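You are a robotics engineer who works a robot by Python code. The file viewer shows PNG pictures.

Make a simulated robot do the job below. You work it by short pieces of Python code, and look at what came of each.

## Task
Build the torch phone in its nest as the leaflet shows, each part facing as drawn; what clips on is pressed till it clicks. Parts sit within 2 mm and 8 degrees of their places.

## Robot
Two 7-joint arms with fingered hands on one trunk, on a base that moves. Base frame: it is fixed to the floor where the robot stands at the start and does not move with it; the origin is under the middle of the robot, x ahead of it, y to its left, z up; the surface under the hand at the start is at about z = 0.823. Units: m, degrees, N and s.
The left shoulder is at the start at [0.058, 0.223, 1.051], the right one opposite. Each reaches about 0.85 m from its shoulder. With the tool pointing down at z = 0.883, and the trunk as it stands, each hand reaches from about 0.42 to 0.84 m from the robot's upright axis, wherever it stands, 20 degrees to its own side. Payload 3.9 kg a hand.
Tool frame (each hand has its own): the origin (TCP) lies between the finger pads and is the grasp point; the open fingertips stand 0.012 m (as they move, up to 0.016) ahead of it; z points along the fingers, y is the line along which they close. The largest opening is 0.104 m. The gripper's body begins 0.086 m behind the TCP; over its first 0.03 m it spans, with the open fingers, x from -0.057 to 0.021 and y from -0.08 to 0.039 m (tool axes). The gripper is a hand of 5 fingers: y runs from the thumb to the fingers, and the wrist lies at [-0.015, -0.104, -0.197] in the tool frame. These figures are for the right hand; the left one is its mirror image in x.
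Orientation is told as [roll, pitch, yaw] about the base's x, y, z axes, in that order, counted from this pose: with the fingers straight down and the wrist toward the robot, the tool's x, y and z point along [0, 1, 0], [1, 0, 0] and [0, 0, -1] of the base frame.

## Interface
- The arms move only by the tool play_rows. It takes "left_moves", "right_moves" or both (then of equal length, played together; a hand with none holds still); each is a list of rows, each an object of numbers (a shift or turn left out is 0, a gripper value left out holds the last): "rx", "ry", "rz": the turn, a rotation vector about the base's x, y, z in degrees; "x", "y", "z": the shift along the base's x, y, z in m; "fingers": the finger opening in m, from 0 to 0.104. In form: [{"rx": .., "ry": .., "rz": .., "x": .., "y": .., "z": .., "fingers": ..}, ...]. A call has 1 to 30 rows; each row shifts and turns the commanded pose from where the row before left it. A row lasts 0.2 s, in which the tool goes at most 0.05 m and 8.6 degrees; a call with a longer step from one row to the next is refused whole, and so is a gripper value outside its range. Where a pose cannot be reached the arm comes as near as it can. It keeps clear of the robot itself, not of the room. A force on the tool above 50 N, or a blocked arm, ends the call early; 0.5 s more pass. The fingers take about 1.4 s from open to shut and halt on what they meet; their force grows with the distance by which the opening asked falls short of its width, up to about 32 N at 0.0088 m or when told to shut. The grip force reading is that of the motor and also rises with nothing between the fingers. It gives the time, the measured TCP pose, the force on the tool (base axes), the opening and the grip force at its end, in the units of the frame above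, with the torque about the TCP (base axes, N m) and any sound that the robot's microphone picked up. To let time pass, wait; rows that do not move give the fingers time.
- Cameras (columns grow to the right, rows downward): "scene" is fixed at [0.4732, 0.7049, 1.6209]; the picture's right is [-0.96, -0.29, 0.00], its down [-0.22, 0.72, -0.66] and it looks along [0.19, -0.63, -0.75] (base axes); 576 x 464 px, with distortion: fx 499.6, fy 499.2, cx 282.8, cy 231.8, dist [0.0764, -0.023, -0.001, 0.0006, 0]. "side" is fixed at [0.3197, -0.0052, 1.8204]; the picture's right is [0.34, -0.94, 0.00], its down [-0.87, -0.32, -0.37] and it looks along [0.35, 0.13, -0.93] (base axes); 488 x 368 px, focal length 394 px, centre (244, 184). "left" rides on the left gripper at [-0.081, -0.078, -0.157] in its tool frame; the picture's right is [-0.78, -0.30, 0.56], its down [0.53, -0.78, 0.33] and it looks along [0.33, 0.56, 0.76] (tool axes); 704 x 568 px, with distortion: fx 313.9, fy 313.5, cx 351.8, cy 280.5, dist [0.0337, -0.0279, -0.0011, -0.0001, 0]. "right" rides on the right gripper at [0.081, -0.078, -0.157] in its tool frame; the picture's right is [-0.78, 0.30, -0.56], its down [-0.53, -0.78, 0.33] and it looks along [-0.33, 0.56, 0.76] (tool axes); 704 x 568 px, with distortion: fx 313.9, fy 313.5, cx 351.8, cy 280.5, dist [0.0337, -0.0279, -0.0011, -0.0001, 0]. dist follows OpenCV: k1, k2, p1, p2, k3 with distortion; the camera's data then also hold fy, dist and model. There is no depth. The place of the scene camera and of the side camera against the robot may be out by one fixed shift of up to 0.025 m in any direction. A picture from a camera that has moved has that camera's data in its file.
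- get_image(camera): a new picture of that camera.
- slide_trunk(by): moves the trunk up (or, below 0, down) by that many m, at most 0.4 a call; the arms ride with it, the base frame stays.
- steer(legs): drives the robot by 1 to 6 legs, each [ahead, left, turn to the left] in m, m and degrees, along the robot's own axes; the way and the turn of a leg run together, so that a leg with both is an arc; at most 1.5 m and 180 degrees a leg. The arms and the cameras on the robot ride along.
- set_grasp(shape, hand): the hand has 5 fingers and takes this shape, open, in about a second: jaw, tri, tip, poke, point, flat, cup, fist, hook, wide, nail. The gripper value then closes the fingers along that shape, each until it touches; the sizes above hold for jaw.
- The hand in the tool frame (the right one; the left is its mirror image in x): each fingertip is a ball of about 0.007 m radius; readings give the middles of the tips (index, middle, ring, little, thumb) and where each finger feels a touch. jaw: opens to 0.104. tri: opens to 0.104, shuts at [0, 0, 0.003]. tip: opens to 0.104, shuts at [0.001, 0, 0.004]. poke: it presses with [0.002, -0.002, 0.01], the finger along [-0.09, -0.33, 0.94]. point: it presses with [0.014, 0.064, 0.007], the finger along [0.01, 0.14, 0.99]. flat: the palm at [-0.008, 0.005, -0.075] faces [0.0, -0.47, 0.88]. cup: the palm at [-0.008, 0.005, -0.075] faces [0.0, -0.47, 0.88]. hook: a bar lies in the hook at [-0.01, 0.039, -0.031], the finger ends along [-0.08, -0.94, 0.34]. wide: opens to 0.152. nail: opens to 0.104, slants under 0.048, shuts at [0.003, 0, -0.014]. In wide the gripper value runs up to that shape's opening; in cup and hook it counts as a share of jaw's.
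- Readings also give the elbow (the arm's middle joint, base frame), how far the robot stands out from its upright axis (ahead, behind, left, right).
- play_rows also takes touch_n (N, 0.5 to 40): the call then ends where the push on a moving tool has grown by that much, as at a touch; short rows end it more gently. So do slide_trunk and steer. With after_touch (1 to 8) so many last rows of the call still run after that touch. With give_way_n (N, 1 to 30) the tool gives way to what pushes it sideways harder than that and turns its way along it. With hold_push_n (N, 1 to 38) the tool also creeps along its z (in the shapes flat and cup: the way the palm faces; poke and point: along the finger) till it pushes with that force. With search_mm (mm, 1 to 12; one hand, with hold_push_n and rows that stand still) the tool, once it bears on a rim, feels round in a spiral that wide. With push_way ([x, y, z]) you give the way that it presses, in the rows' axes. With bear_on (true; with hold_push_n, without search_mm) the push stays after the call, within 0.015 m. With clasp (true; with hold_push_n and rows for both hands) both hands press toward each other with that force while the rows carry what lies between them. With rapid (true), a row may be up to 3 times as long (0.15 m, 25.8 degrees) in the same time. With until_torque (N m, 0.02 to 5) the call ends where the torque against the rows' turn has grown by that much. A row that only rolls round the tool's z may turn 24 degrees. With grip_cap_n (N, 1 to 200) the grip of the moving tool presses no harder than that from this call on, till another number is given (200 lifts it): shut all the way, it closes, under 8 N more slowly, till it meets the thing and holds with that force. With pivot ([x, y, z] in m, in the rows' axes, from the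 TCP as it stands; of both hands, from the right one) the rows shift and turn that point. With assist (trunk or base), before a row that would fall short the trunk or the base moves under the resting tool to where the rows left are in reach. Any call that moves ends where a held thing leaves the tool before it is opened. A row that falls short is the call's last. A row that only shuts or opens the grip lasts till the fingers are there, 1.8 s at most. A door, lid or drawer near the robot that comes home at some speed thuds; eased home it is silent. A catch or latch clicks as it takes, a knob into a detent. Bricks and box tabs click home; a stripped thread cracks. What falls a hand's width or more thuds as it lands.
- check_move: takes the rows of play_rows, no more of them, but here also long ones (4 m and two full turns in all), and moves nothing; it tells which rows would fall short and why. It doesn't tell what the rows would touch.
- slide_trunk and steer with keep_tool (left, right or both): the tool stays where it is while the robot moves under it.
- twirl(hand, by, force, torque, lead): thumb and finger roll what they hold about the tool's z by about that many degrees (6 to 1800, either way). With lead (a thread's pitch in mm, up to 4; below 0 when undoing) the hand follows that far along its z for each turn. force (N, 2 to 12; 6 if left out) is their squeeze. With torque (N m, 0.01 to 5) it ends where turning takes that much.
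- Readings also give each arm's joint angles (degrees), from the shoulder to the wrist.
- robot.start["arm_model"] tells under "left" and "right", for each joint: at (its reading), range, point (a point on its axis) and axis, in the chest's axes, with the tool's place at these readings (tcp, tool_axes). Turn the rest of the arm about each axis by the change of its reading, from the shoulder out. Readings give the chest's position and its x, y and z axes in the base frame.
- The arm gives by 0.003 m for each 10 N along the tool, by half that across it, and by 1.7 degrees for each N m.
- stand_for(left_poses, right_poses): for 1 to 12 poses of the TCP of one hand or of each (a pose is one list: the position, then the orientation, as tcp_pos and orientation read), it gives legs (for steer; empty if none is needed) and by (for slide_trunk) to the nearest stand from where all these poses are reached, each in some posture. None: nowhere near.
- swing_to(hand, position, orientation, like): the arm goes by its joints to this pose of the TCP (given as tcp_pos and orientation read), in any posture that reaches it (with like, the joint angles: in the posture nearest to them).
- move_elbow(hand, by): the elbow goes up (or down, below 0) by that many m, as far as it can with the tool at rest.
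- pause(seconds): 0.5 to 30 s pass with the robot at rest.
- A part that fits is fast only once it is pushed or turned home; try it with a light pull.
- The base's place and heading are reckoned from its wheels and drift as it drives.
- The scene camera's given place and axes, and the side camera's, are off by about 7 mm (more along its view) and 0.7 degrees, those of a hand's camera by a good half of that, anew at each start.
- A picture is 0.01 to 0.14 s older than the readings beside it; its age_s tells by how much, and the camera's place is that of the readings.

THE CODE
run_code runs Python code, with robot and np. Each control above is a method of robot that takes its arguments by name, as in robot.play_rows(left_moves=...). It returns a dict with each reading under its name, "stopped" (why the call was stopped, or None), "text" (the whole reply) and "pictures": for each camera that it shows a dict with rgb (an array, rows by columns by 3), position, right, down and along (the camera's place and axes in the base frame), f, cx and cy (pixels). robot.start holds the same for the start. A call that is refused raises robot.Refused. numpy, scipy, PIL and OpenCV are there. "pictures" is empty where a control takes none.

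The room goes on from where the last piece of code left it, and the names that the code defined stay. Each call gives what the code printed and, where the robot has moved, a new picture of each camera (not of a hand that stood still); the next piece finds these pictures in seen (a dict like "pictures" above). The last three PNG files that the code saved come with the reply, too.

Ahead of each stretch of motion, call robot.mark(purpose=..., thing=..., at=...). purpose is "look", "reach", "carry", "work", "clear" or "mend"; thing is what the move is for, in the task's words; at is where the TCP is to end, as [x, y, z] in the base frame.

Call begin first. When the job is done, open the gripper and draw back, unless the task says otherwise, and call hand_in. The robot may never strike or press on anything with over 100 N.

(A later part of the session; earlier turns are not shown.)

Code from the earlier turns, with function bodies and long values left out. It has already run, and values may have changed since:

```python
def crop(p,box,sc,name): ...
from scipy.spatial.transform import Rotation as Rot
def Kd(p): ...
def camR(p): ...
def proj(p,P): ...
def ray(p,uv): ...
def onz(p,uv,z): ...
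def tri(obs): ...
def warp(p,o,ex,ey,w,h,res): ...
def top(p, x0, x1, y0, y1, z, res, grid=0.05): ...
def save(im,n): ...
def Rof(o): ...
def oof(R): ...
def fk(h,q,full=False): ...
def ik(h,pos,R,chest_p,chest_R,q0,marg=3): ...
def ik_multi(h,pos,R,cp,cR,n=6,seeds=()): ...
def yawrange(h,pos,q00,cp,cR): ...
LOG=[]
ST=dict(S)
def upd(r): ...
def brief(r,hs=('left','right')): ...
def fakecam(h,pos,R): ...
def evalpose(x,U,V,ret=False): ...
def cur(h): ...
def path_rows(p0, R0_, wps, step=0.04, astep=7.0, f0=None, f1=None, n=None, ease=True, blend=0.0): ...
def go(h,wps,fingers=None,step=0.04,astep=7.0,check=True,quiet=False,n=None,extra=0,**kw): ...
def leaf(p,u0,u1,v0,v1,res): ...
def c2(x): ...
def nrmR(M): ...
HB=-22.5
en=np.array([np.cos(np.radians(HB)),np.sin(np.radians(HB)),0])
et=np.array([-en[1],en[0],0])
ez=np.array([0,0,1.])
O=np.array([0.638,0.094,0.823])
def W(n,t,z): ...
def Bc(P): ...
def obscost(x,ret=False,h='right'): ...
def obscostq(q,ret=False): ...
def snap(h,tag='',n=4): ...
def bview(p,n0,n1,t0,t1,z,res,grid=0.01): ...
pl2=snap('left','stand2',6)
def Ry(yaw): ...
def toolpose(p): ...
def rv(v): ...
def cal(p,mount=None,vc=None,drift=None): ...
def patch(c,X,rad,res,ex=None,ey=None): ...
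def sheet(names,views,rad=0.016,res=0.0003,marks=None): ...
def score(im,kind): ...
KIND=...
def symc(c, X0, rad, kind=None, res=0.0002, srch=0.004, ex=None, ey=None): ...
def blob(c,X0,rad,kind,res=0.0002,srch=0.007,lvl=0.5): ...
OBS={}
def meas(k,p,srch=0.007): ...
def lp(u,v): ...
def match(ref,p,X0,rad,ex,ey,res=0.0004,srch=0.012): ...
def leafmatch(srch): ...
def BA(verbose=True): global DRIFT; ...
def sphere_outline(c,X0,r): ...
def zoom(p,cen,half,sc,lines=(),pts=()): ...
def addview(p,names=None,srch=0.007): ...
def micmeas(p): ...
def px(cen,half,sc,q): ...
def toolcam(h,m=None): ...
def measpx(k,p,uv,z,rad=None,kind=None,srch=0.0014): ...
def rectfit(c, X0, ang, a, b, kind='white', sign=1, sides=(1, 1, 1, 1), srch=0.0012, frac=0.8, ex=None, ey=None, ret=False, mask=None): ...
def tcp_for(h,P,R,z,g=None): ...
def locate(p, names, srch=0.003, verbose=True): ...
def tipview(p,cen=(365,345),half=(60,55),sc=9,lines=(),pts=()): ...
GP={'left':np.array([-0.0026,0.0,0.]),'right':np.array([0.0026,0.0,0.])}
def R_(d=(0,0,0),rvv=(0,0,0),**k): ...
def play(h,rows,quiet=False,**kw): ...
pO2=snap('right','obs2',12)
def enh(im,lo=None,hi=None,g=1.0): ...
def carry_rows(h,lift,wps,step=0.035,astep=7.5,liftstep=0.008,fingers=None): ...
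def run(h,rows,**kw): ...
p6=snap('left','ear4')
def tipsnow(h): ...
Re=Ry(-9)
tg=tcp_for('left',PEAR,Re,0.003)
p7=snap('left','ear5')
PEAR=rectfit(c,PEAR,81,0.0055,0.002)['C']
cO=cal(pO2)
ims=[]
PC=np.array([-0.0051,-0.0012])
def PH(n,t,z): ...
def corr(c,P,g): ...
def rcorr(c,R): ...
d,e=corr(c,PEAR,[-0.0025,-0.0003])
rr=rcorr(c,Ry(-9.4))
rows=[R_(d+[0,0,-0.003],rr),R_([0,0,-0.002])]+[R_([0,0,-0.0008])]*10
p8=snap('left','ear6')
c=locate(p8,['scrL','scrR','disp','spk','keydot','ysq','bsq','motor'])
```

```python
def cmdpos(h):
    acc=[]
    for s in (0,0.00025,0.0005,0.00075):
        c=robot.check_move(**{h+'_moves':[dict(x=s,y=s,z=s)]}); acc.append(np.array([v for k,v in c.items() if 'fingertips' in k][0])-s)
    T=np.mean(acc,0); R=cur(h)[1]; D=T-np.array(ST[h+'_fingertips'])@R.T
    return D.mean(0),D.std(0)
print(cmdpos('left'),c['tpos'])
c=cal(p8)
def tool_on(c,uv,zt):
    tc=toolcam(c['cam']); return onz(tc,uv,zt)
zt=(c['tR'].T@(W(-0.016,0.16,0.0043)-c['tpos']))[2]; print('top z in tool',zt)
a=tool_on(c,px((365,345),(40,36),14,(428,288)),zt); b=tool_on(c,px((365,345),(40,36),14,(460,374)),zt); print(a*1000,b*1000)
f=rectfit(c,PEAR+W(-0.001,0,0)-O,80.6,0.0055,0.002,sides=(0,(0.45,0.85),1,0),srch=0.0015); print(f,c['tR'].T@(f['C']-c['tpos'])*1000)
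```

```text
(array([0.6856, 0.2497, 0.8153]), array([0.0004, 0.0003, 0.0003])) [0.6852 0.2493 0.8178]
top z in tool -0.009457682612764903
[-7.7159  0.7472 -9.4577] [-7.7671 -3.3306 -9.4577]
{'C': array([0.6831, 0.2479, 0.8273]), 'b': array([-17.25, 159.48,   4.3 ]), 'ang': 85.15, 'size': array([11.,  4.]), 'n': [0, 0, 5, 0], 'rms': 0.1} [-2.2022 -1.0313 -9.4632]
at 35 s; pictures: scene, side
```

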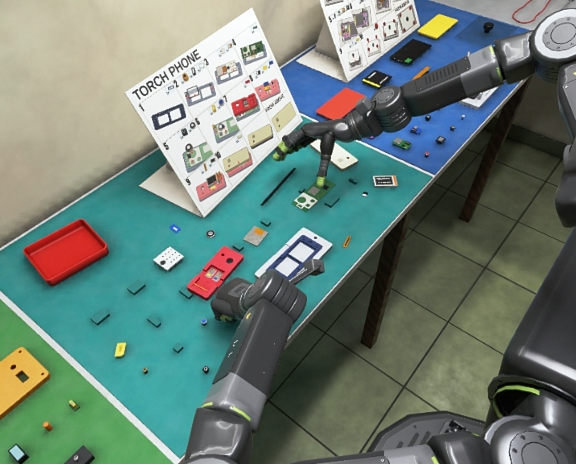

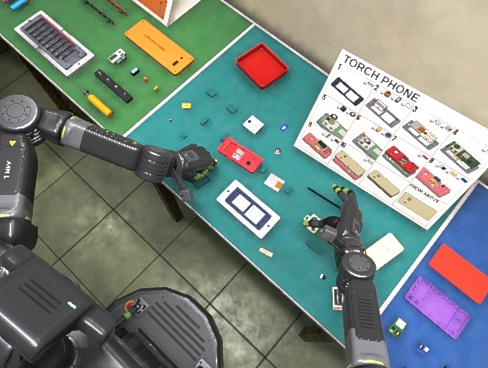

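```python
def carry_rows(h,lift,wps,step=0.035,astep=7.5,liftstep=0.008,fingers=None,p0=None,R0_=None):
    p,R=cur(h); p=p if p0 is None else p0; R=R if R0_ is None else R0_
    k=int(np.ceil(lift/liftstep-1e-6)) if lift>0 else 0
    rows=[R_([0,0,lift/k]) for _ in range(k)]
    return rows+path_rows(p+[0,0,lift],R,wps,step,astep,f1=fingers)
PE=PH(0,54,12.1); Rn=Ry(-90); g=np.array([-0.0022,-0.0013,0])
tg=tcp_for('left',PE,Rn,0.0080,g); pc=np.array([0.6856,0.2497,0.8153])
robot.mark(purpose='carry',thing='the earpiece, to its pocket in the shell',at=tcp_for('left',PE,Rn,0.0055,g).round(3).tolist())
rows=carry_rows('left',0.016,[(pc+(tg-pc)*0.3*np.array([1,1,0])+[0,0,0.023],Ry(-34)),(tg+[0,0,0.006],Rn)],astep=8.3,p0=pc,R0_=c['tR'])+[R_([0,0,-0.004]),R_([0,0,-0.002])]
print(len(rows)); r=run('left',rows)
p9=snap('left','ear7',2); q9=snap('right','ear7',2); c=locate(p9,['scrL','scrR','disp','spk','keydot','ysq','bsq','motor']); print(Bc(c['tpos'])*1000,oof(c['tR']),'pocket in tool',c['tR'].T@(PE-c['tpos'])*1000)
def rect3(C,ang,a,b):
    u=en*np.cos(np.radians(ang))+et*np.sin(np.radians(ang)); v=np.cross(ez,u); cs=[C+u*a*i+v*b*j for i,j in((1,1),(1,-1),(-1,-1),(-1,1),(1,1))]
    return np.concatenate([np.linspace(cs[i],cs[i+1],8) for i in range(4)])
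save(tipview(p9,half=(40,36),sc=14,lines=[(proj(c,rect3(PE,0,0.0079,0.0039)),(255,255,0))]),'a.png')
cq=locate(q9,['scrR','disp','spk']); save(zoom(q9,proj(cq,PE+[0,0,0.008]),(50,45),10,[(proj(cq,rect3(PE,0,0.0079,0.0039)),(255,255,0))]),'b.png')
```

```text
15
t=39.1 stopped=None
 left p=[0.654, 0.1417, 0.8308] o=[-0.2, 0.2, -112.6] F=[-0.1, -0.6, 0.1] T=[0.01, 0.02, 0.01] gap=0.0028 gf=1.8 q=[96.1, 32.3, -89.6, 85.0, 112.6, -60.3, -45.2]
 left_touch: [[0.0015, 0.0022, -0.0077], -, -, -, [0.0013, -0.0053, -0.0074]] | left joints allow a turn about the tool's z of: [120.0, -210.0]
 bench [-3.5 50.2  7.8] tips [[-4.3, 6.5, -13.8], [-2.2, -11.7, -15.0]]
locate ['scrR', 'bsq'] [ 0.34  0.28  0.52 -0.01 -0.01  0.02] res px [-0.  -0.1 -0.   0.1]
[-2.4328 51.441   8.0281] [  -0.1448    0.1416 -112.5507] pocket in tool [-2.5544 -1.3668 -4.0621]
locate ['scrR', 'disp', 'spk'] [ 0.3   0.13  0.02  0.    0.   -0.03] res px [-0.1 -0.1  0.  -0.  -0.   0.1]
at 39 s; pictures: scene, left, side, a.png, b.png
```

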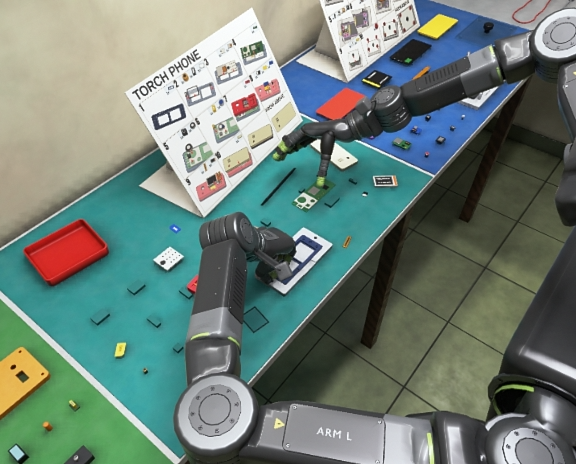

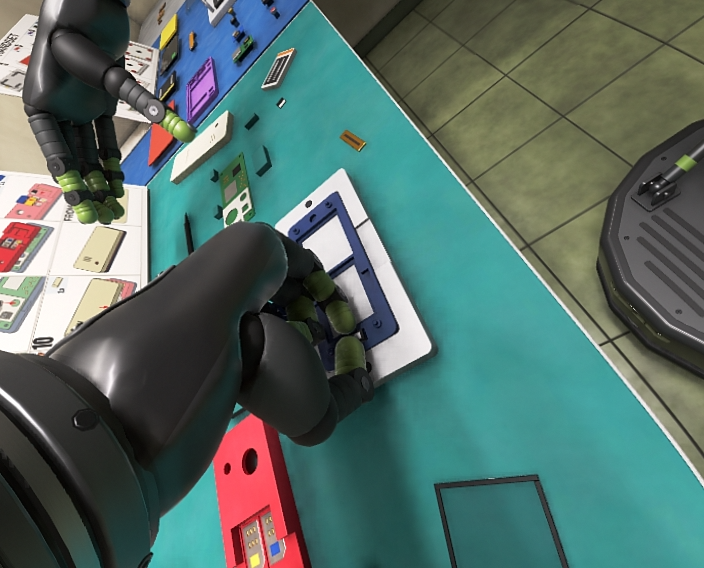

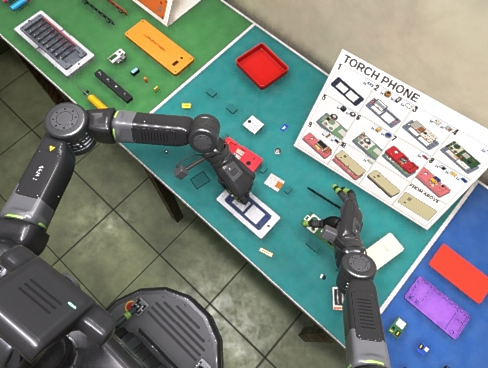

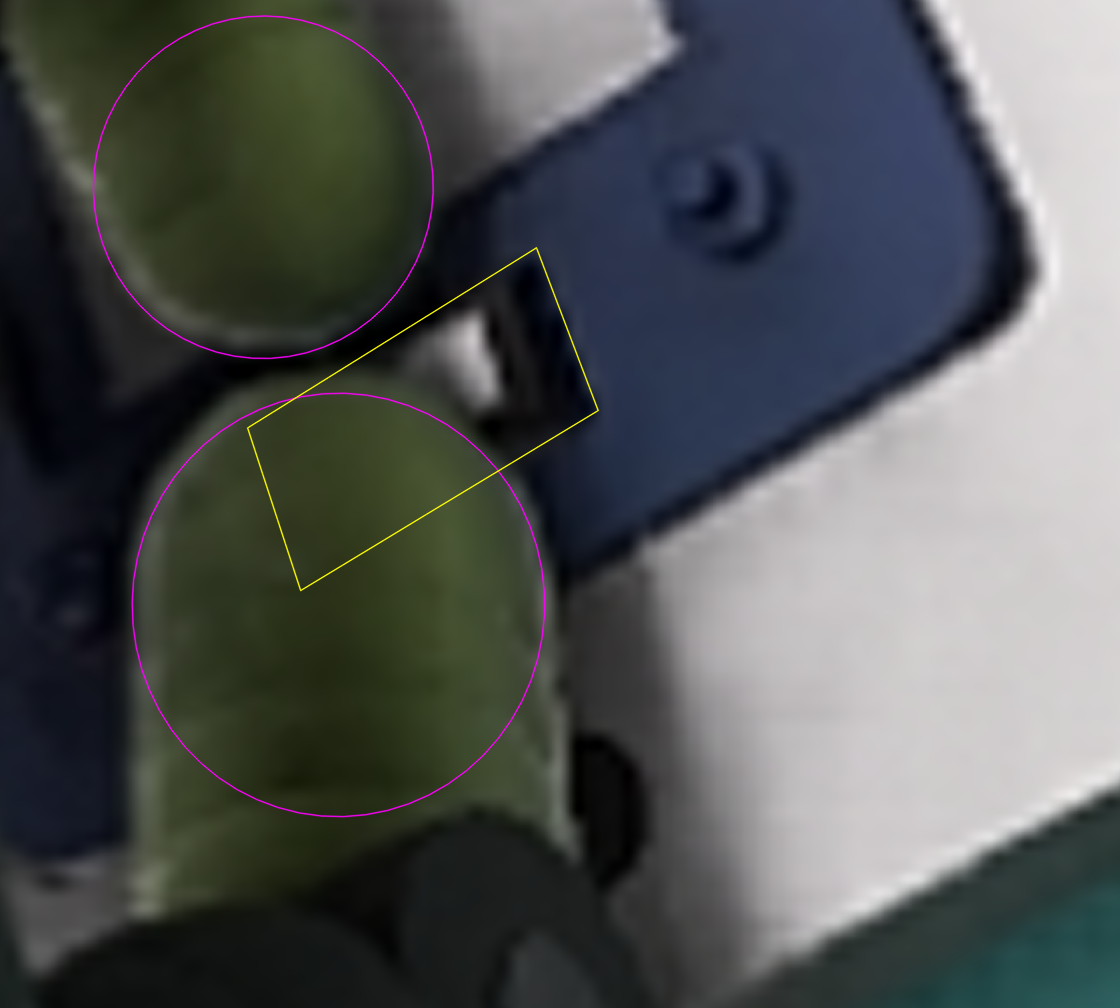

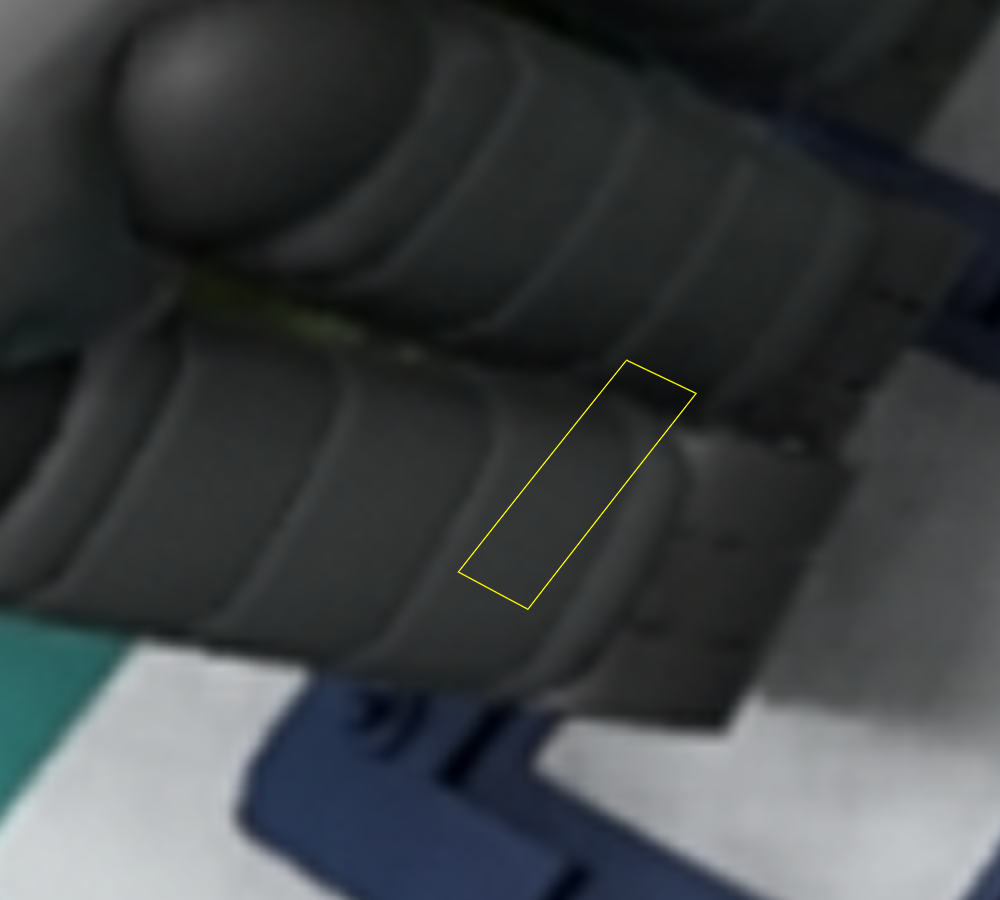

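```python
d=c['tR']@np.array([-0.0002,0,0]); d[2]=0
r=play('left',[R_(d+[0,0,-0.0008])]+[R_([0,0,-0.0007])]*4,touch_n=1.5)
r=play('left',[dict(fingers=0.012)])
p10=snap('left','ear8',3); c=locate(p10,['scrR','bsq','ysq']); print(Bc(c['tpos'])*1000,oof(c['tR']),'pocket in tool',c['tR'].T@(PE-c['tpos'])*1000)
save(tipview(p10,half=(40,36),sc=14,lines=[(proj(c,rect3(PE,0,0.0079,0.0039)),(255,255,0)),(proj(c,rect3(PE,0,0.0055,0.002)),(0,255,0))]),'a.png')
```

```text
t=40.3 stopped=None
 left p=[0.6545, 0.1423, 0.8293] o=[-0.1, 0.1, -112.6] F=[0.1, -0.5, 1.6] T=[-0.01, -0.01, 0.02] gap=0.0029 gf=1.8 q=[95.9, 32.2, -89.6, 85.0, 112.5, -60.2, -45.3]
 left_touch: [[-0.0021, 0.0029, -0.0078], -, -, -, [0.0014, -0.0061, -0.009]] | left joints allow a turn about the tool's z of: [130.0, -210.0]
 bench [-3.2 50.9  6.3] tips [[-3.7, 7.1, -13.3], [-2.2, -11.7, -15.0]]
t=41.4 stopped=None
 left p=[0.6547, 0.1404, 0.8282] o=[-0.1, 0.2, -112.7] F=[-0.1, 0.3, -0.3] T=[0.0, 0.02, 0.0] gap=0.0137 gf=0.0 q=[95.8, 32.2, -89.6, 85.0, 112.5, -60.1, -45.3]
 left joints allow a turn about the tool's z of: [130.0, -210.0]
 bench [-2.3 49.3  5.2] tips [[-3.2, 12.2, -14.2], [-1.9, -14.4, -14.9]]
locate ['scrR'] [-0.19  0.26 -0.38  0.03 -0.01 -0.02] res px [0.1 0. ]
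[-2.4024 50.8123  5.3496] [  -0.055     0.1412 -112.692 ] pocket in tool [-2.5865 -1.9957 -6.743 ]
at 41 s; pictures: scene, left, side, a.png
```

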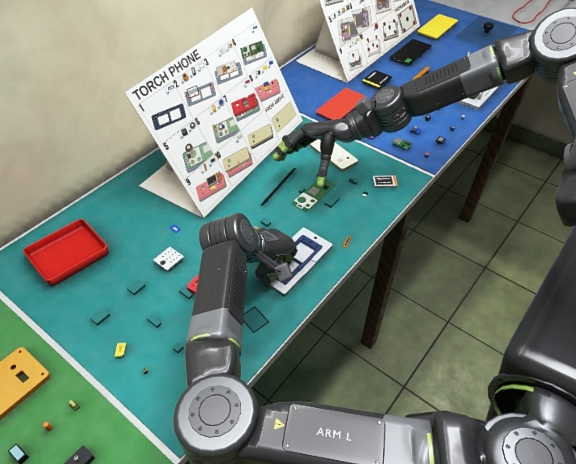

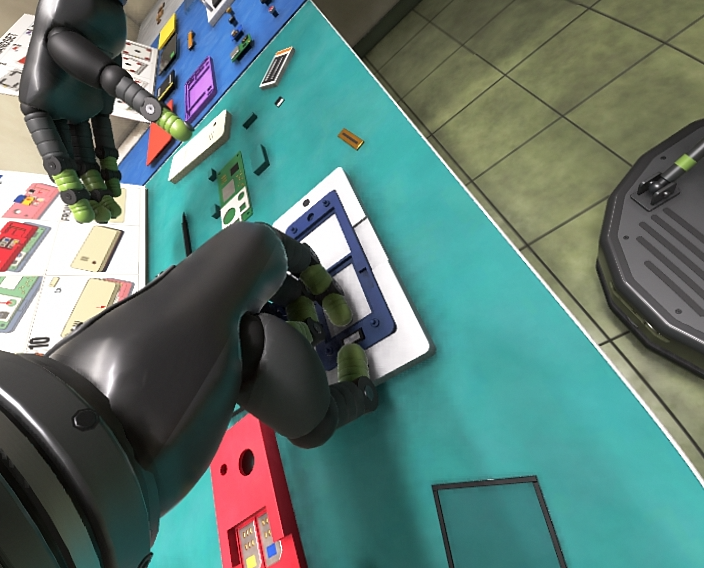

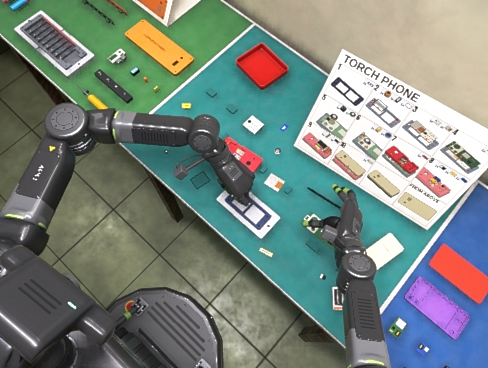

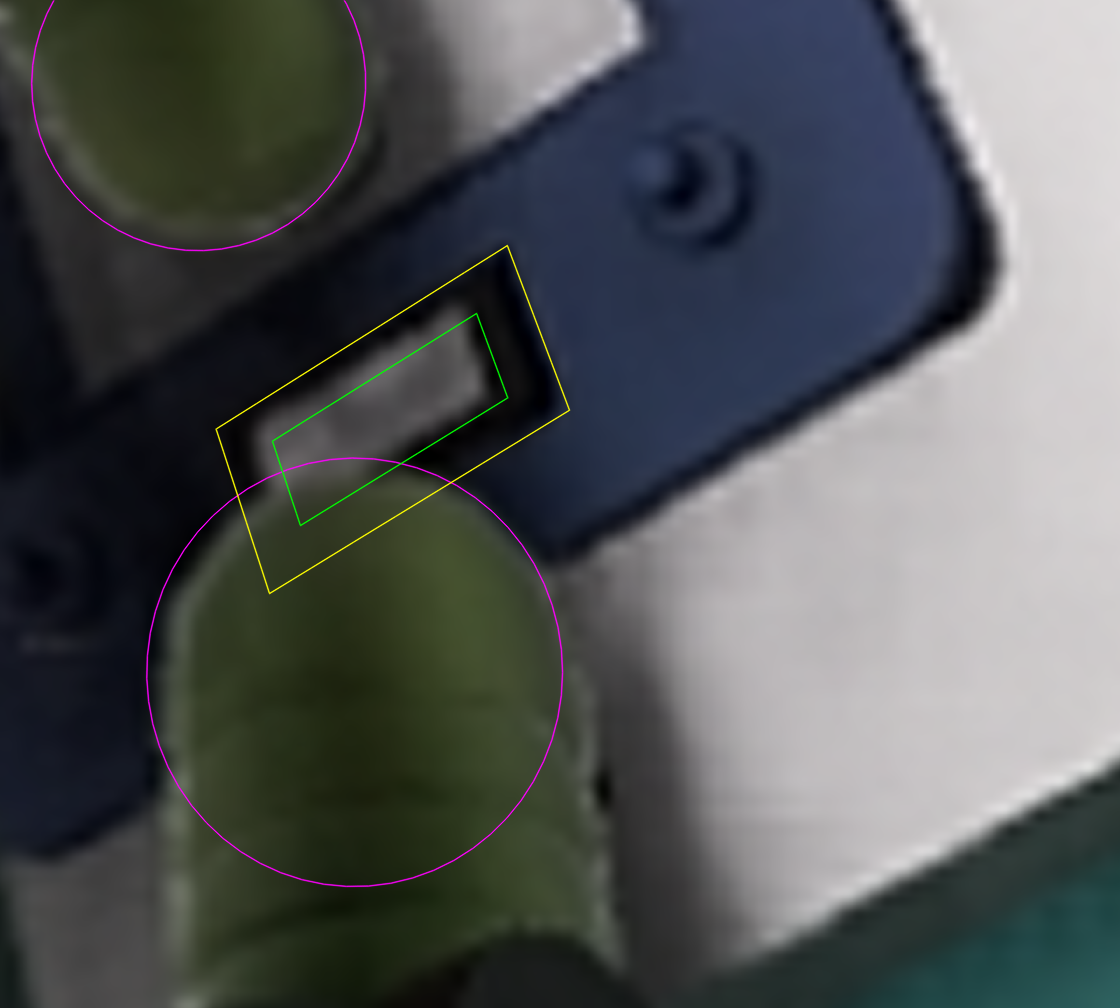

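```python
Gc=lambda f:f[...,1]
for p,sides in ((p6,(1,1,1,1)),(p8,(1,1,1,1)),(p10,(1,1,1,1)),(pl2,(1,1,1,1)),(LOG[0],(1,1,1,1))):
    cc=cal(p)
    try:
        print(p['tag'],'outer',rectfit(cc,W(-0.031,0.154,0.0012),-10,0.0222,0.0182,Gc,-1,sides,srch=0.0016))
        print(p['tag'],'inner',rectfit(cc,W(-0.031,0.154,0.0012),-10,0.0200,0.016,Gc,1,sides,srch=0.0016))
    except Exception as ex: print(ex)
save(enh(bview(cal(p10),-0.06,0.0,0.125,0.185,0.0012,0.00006,0.005),0,200),'a.png')
```

```text
ear4 outer {'C': array([0.6686, 0.2478, 0.8242]), 'b': array([-30.63, 153.82,   1.2 ]), 'ang': -11.97, 'size': array([44.76, 36.64]), 'n': [47, 53, 48, 59], 'rms': 0.38}
ear4 inner {'C': array([0.6685, 0.2477, 0.8242]), 'b': array([-30.64, 153.72,   1.2 ]), 'ang': -12.3, 'size': array([39.67, 32.08]), 'n': [34, 43, 42, 52], 'rms': 0.28}
ear6 outer {'C': array([0.6679, 0.2474, 0.8242]), 'b': array([-31.05, 153.15,   1.2 ]), 'ang': -11.64, 'size': array([44.65, 36.19]), 'n': [48, 34, 46, 59], 'rms': 0.53}
ear6 inner {'C': array([0.6687, 0.2484, 0.8242]), 'b': array([-30.78, 154.41,   1.2 ]), 'ang': -11.99, 'size': array([39.78, 33.85]), 'n': [31, 41, 37, 53], 'rms': 0.5}
ear8 outer {'C': array([0.6684, 0.2471, 0.8242]), 'b': array([-30.53, 153.05,   1.2 ]), 'ang': -12.23, 'size': array([44.73, 36.4 ]), 'n': [42, 0, 41, 59], 'rms': 0.08}
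ear8 inner {'C': array([0.6683, 0.2472, 0.8242]), 'b': array([-30.58, 153.12,   1.2 ]), 'ang': -12.21, 'size': array([39.93, 32.  ]), 'n': [38, 0, 38, 53], 'rms': 0.05}
stand2 outer {'C': array([0.6687, 0.2479, 0.8242]), 'b': array([-30.5 , 153.92,   1.2 ]), 'ang': -12.1, 'size': array([45.1 , 36.85]), 'n': [49, 60, 49, 60], 'rms': 0.08}
stand2 inner {'C': array([0.6688, 0.2479, 0.8242]), 'b': array([-30.4 , 153.95,   1.2 ]), 'ang': -12.13, 'size': array([39.92, 32.11]), 'n': [42, 53, 42, 53], 'rms': 0.09}
stand outer {'C': array([0.6686, 0.2473, 0.8242]), 'b': array([-30.37, 153.37,   1.2 ]), 'ang': -12.0, 'size': array([44.76, 36.72]), 'n': [48, 59, 48, 59], 'rms': 0.11}
stand inner {'C': array([0.6686, 0.2474, 0.8242]), 'b': array([-30.38, 153.43,   1.2 ]), 'ang': -12.03, 'size': array([39.85, 31.72]), 'n': [42, 53, 42, 53], 'rms': 0.08}
at 41 s; pictures: a.png
```

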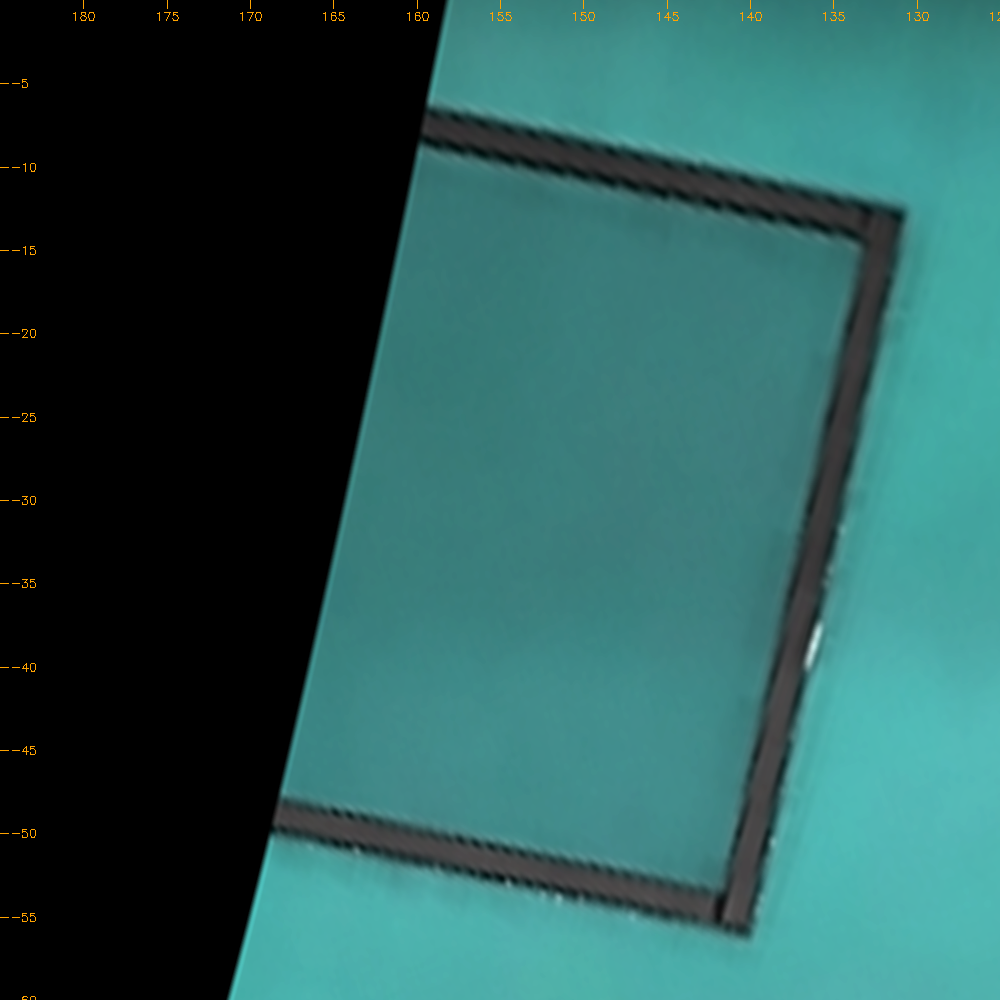

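```python
PW=W(-0.0305,0.1536,0.0012); Rw=Ry(-102.1); tg=tcp_for('left',PW,Rw,0.018,np.array([-0.002,0,0]))
p,R=cur('left')
robot.mark(purpose='reach',thing='the window (step 2)',at=tcp_for('left',PW,Rw,-0.004).round(3).tolist())
rows=[R_([0,0,0.008]),R_([0,0,0.012])]+carry_rows('left',0,[(p+(tg-p)*0.5*np.array([1,1,0])+[0,0,0.027],Ry(-96)),(tg,Rw)],step=0.025,fingers=0.044,p0=p+[0,0,0.02])
r=run('left',rows,grip_cap_n=8)
p11=snap('left','win1',3); q11=snap('right','win1',6); c=locate(p11,['scrL','scrR','disp','spk','keydot','ysq','bsq','motor','camlens']); print(Bc(c['tpos'])*1000,oof(c['tR']),'win in tool',c['tR'].T@(PW-c['tpos'])*1000)
cq=locate(q11,['scrL','scrR','disp','spk'])
save(tipview(p11,half=(75,75),sc=7),'a.png')
save(np.hstack([enh(bview(cc,-0.025,0.015,0.035,0.07,0.0121,0.00006,0.005),0,170) for cc in (cq,c)]),'b.png')
```

```text
t=43.4 stopped=None
 left p=[0.6698, 0.2495, 0.8396] o=[0.2, -0.5, -124.5] F=[0.3, 0.5, 0.4] T=[0.01, -0.01, 0.0] gap=0.0435 gf=0.0 q=[94.3, 45.2, -85.3, 87.6, 119.9, -73.2, -65.4]
 left joints allow a turn about the tool's z of: [120.0, -210.0]
 bench [-30.1 155.8  16.6] tips [[-1.2, 29.3, -14.0], [-1.0, -29.6, -15.2]]
locate ['scrR', 'ysq', 'bsq', 'motor'] [ 0.48 -0.31  0.52 -0.03 -0.03  0.03] res px [ 0.  -0.1 -0.1  0.2 -0.   0.1 -0.1 -0.1]
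[-28.6932 156.0849  18.2063] [   0.226    -0.5193 -124.4523] win in tool [-1.3202  2.6509 17.026 ]
locate ['scrL', 'scrR', 'disp', 'spk'] [-0.37  0.11  0.21  0.04  0.01  0.05] res px [-0.1  0.1  0.   0.  -0.  -0.1  0.  -0. ]
at 43 s; pictures: scene, left, side, a.png, b.png
```

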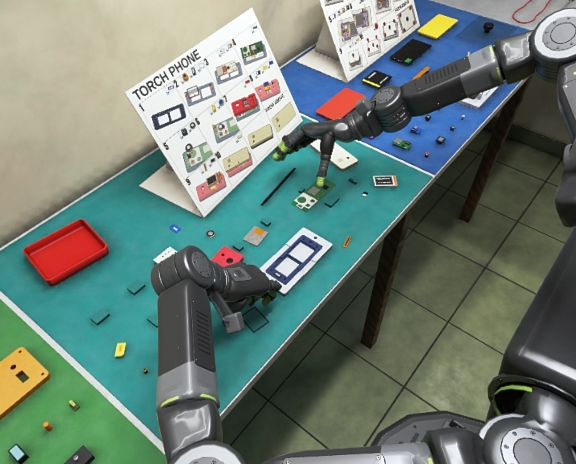

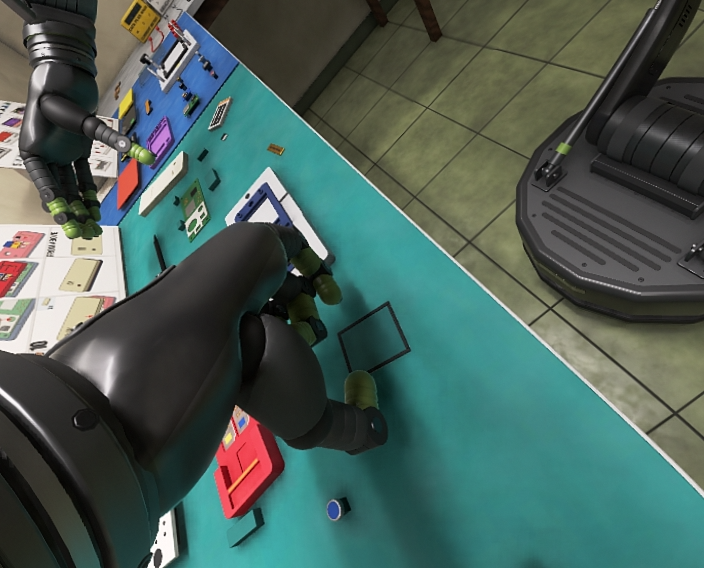

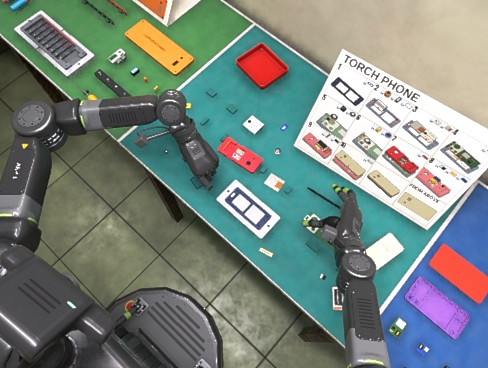

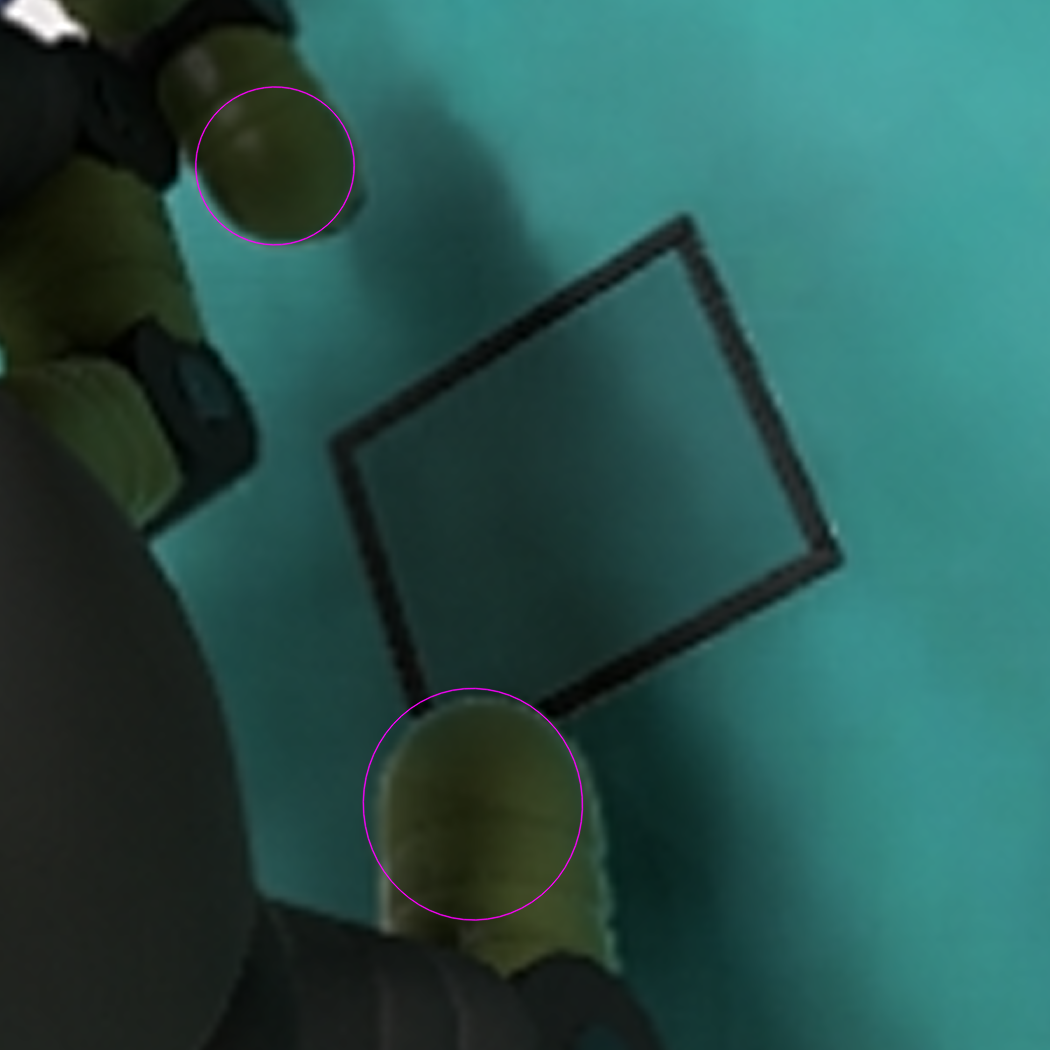

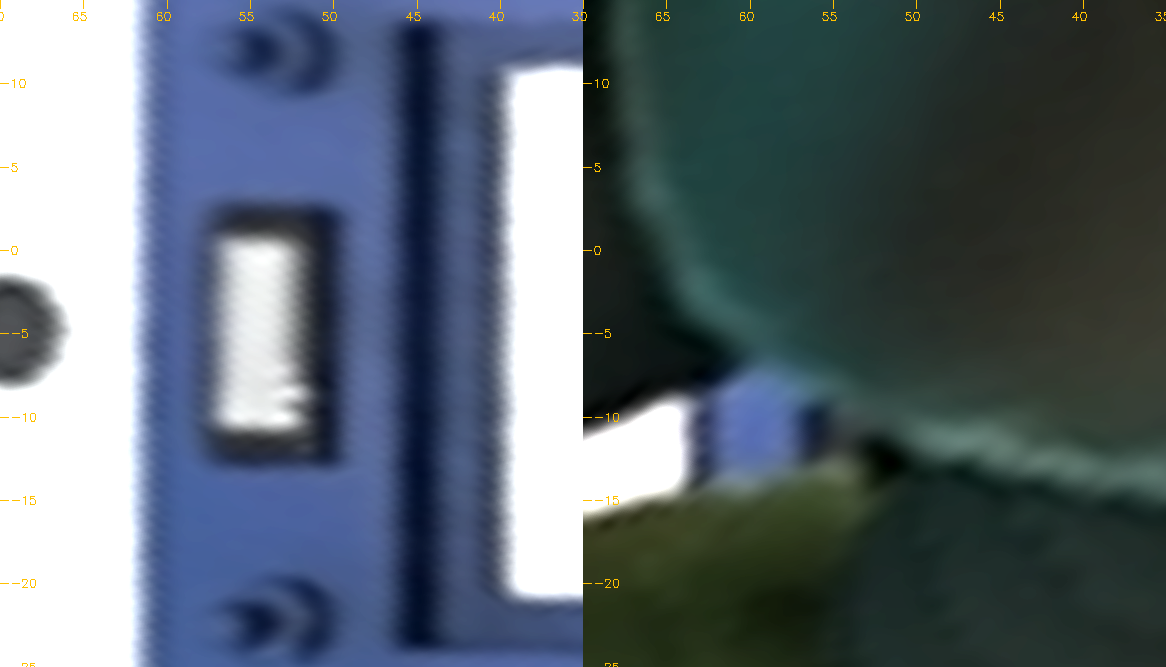

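```python
f=rectfit(c,PW,-12.1,0.020,0.016,Gc,1,(1,(-0.8,0.3),1,1)); print(f); PW=f['C']
d,e=corr(c,PW,[-0.0015,0.0]); rr=rcorr(c,Ry(f['ang']-90)); print(d*1000,e*1000,rr)
def down_rows(d,rr,dz,slow=0.003,over=0.003,s=0.0008):
    # dz: expected way to the touch
    fast=max(dz-slow,0); k=int(np.ceil(fast/0.005)); rows=[]
    for i in range(k): rows.append(R_(np.array(d)*(1/min(k,2) if i<2 else 0)+[0,0,-fast/k],np.array(rr)*(1/min(k,2) if i<2 else 0)))
    if k==0: rows.append(R_(d,rr))
    return rows+[R_([0,0,-s])]*int(np.ceil((min(dz,slow)+over)/s))
r=play('left',down_rows(d,rr,Bc(c['tpos'])[2]+0.0068),touch_n=2.5)
r=play('left',[dict(fingers=0.0)],grip_cap_n=4,hold_push_n=3)
p12=snap('left','win2',3); c=locate(p12,['scrR','ysq','bsq','motor']); print(Bc(c['tpos'])*1000,oof(c['tR']))
save(tipview(p12,half=(75,75),sc=7),'a.png')
```

```text
{'C': array([0.6683, 0.2484, 0.8242]), 'b': array([-31.07, 154.23,   1.2 ]), 'ang': -12.18, 'size': array([39.76, 31.94]), 'n': [41, 36, 42, 53], 'rms': 0.1}
[-1.6823 -1.7384  0.    ] [-2.0064  2.1495 17.0187] [ 0.5558 -0.1085 -0.2287]
t=46.0 stopped=stopped in row 11 (left hand): the force on the tool changed by as much as was asked; the commanded pose now lies on the row's line, as far along as the tool got
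 left p=[0.6688, 0.2467, 0.8167] o=[-0.2, 0.1, -124.9] F=[-1.0, 0.1, 2.1] T=[-0.03, 0.04, -0.01] gap=0.0433 gf=0.0 q=[91.9, 44.4, -85.7, 87.2, 118.1, -71.9, -66.4]
 left_touch: [[-0.0048, 0.0259, -0.0064], -, -, -, -] | left joints allow a turn about the tool's z of: [120.0, -210.0] | stopped in row 11 (left hand): the force on the tool changed by as much as was asked; the commanded pose now lies on the row's line, as far along as the tool got
 bench [-30.  152.9  -6.3] tips [[-1.2, 29.3, -14.0], [-1.2, -28.9, -14.6]]
t=47.7 stopped=None
 left p=[0.6691, 0.2463, 0.8167] o=[-0.1, 0.0, -124.8] F=[0.8, 0.8, 4.4] T=[-0.03, 0.04, 0.0] gap=0.031 gf=3.7 q=[91.9, 44.4, -85.7, 87.1, 118.1, -71.8, -66.4]
 left_touch: [[-0.0037, 0.0172, -0.0069], -, -, -, [0.001, -0.0201, -0.0073]] | left joints allow a turn about the tool's z of: [120.0, -210.0]
 bench [-29.6 152.6  -6.3] tips [[-2.8, 22.1, -14.6], [-1.2, -25.0, -14.7]]
locate ['scrR', 'motor'] [ 0.3  -0.09  0.19  0.03 -0.02 -0.03] res px [ 0.1  0.  -0.1  0. ]
[-29.314  153.6739  -5.3018] [  -0.0821    0.0359 -124.8779]
at 48 s; pictures: scene, left, side, a.png
```

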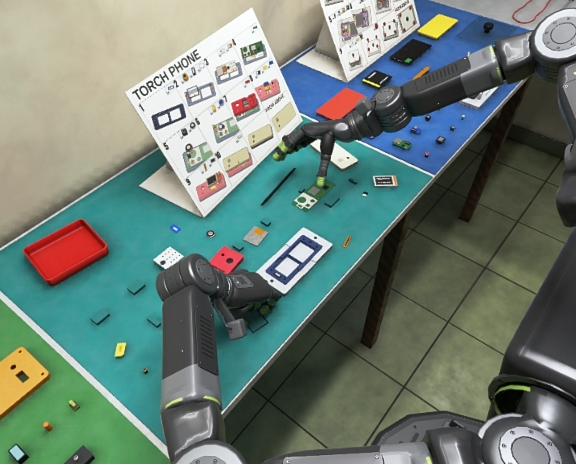

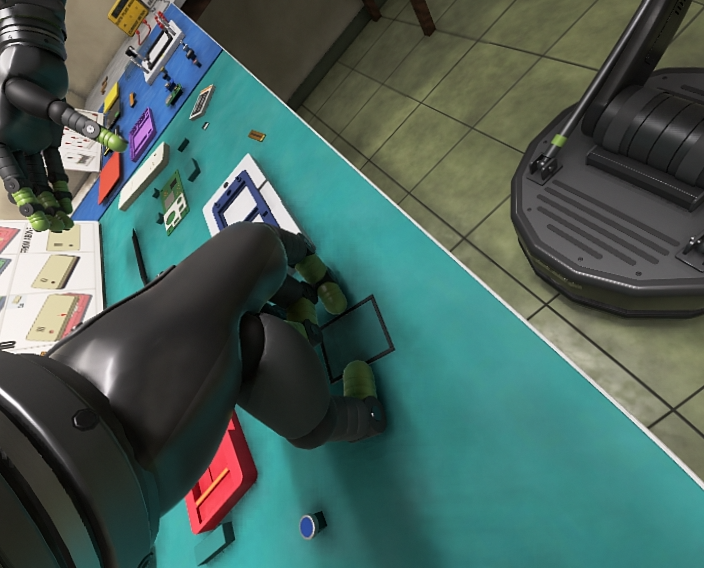

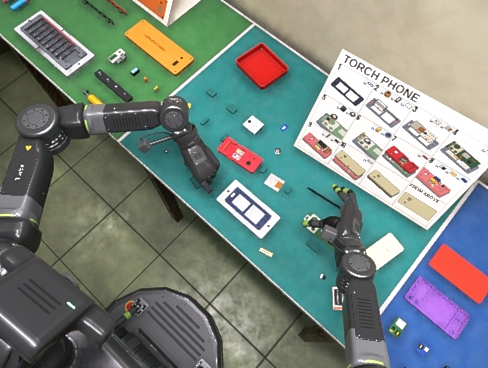

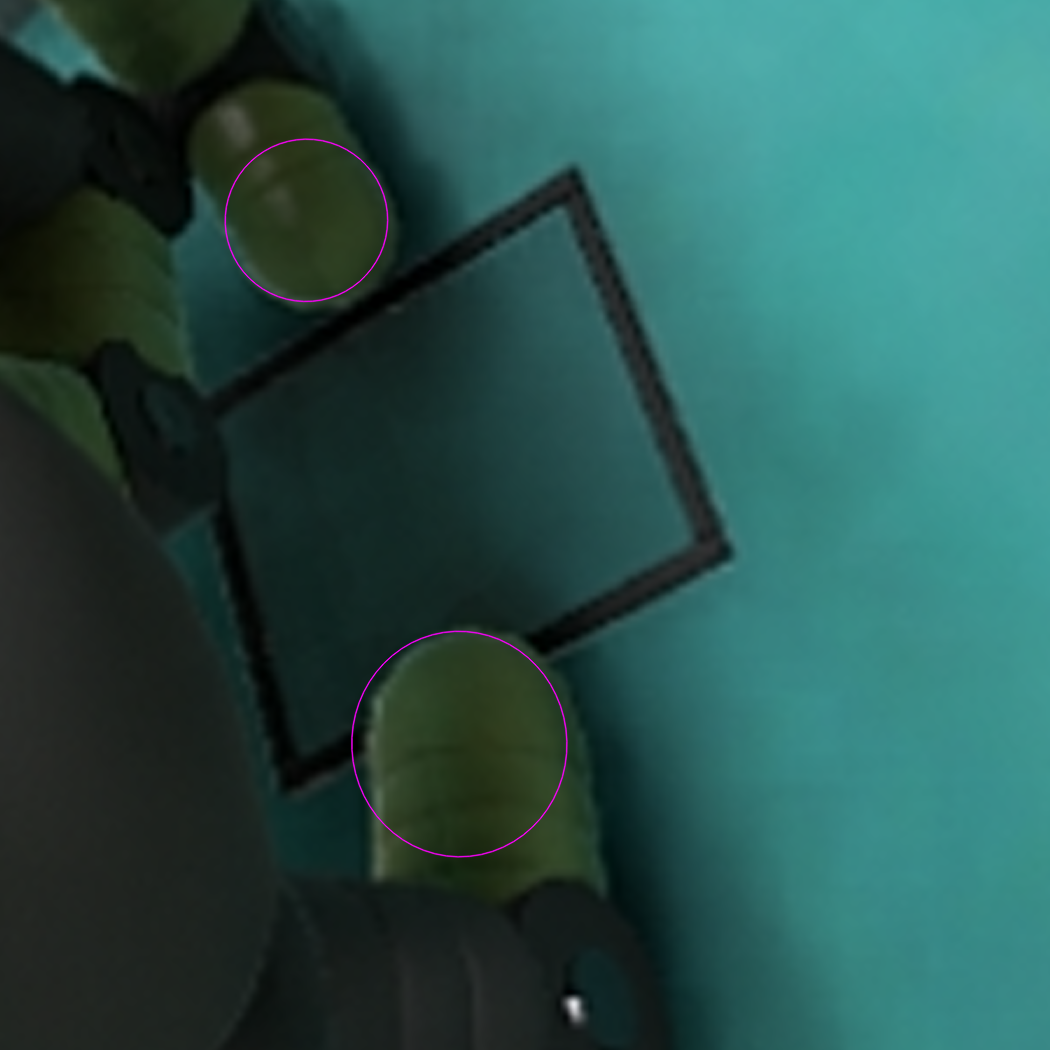

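```python
f=rectfit(c,PW,-12.1,0.020,0.016,Gc,1,((-0.8,0.3),(-0.8,-0.4),1,1)); g=c['tR'].T@(f['C']-c['tpos']); yaw_rel=f['ang']-(oof(c['tR'])[2]-HB); print(f,g*1000,yaw_rel)
pc,_=cmdpos('left'); print(pc,c['tpos'])
PD=PH(0,24,12.1); Rn=Ry(90-yaw_rel-0.13); tg=tcp_for('left',PD,Rn,0.009,g*[1,1,0])
robot.mark(purpose='carry',thing='the window, to its pocket in the shell',at=tcp_for('left',PD,Rn,0.004,g*[1,1,0]).round(3).tolist())
rows=carry_rows('left',0.016,[(pc+(tg-pc)*0.3*np.array([1,1,0])+[0,0,0.026],Ry(-70)),(tg+[0,0,0.008],Rn)],astep=7.5,p0=pc,R0_=c['tR'])+[R_([0,0,-0.005]),R_([0,0,-0.003])]
print(len(rows)); r=run('left',rows)
p13=snap('left','win3',3); q13=snap('right','win3',3); c=locate(p13,['scrL','scrR','disp','spk']); print(Bc(c['tpos'])*1000,oof(c['tR']),'pocket in tool',c['tR'].T@(PD-c['tpos'])*1000)
cq=locate(q13,['scrR','disp','spk'])
Pw=c['tpos']+c['tR']@g; 
save(tipview(p13,half=(75,75),sc=7,lines=[(proj(c,rect3(PD,90,0.023,0.019)),(255,255,0)),(proj(c,rect3(Pw,90,0.020,0.016)),(0,255,0))]),'a.png')
save(zoom(q13,proj(cq,PD+[0,0,0.008]),(70,70),7,[(proj(cq,rect3(PD,90,0.023,0.019)),(255,255,0)),(proj(cq,rect3(Pw,90,0.020,0.016)),(0,255,0))]),'b.png')
```

```text
{'C': array([0.6687, 0.2491, 0.8242]), 'b': array([-31.02, 155.04,   1.2 ]), 'ang': -13.98, 'size': array([39.82, 32.01]), 'n': [29, 13, 42, 53], 'rms': 0.19} [-1.9731 -0.9766 -6.4983] 88.39794087682566
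[0.6689 0.2466 0.8146] [0.6697 0.2472 0.8177]
20
t=48.7 stopped=stopped in row 3 (left hand): the held thing left the tool; the commanded pose is now the measured one
 left p=[0.6695, 0.2475, 0.8232] o=[-0.2, 0.1, -124.9] F=[0.3, 0.1, -0.5] T=[0.0, -0.02, 0.01] gap=0.017 gf=0.0 q=[92.2, 44.5, -85.0, 87.5, 118.0, -72.7, -65.7]
 left joints allow a turn about the tool's z of: [120.0, -210.0] | stopped in row 3 (left hand): the held thing left the tool; the commanded pose is now the measured one
 bench [-29.6 153.9   0.2] tips [[-3.3, 13.1, -13.1], [-2.9, -17.2, -14.8]]
locate ['scrR'] [-0.34 -0.12  0.39 -0.06  0.01 -0.04] res px [-0.  -0.2]
[-30.0492 153.9757   1.4144] [  -0.1359    0.0631 -124.9618] pocket in tool [ 52.6957 122.6777 -10.9456]
locate ['scrR', 'disp', 'spk'] [-0.47  0.17  0.24  0.03 -0.    0.04] res px [ 0.   0.1 -0.  -0.1 -0.1 -0.1]
at 49 s; pictures: scene, left, side, a.png, b.png
```

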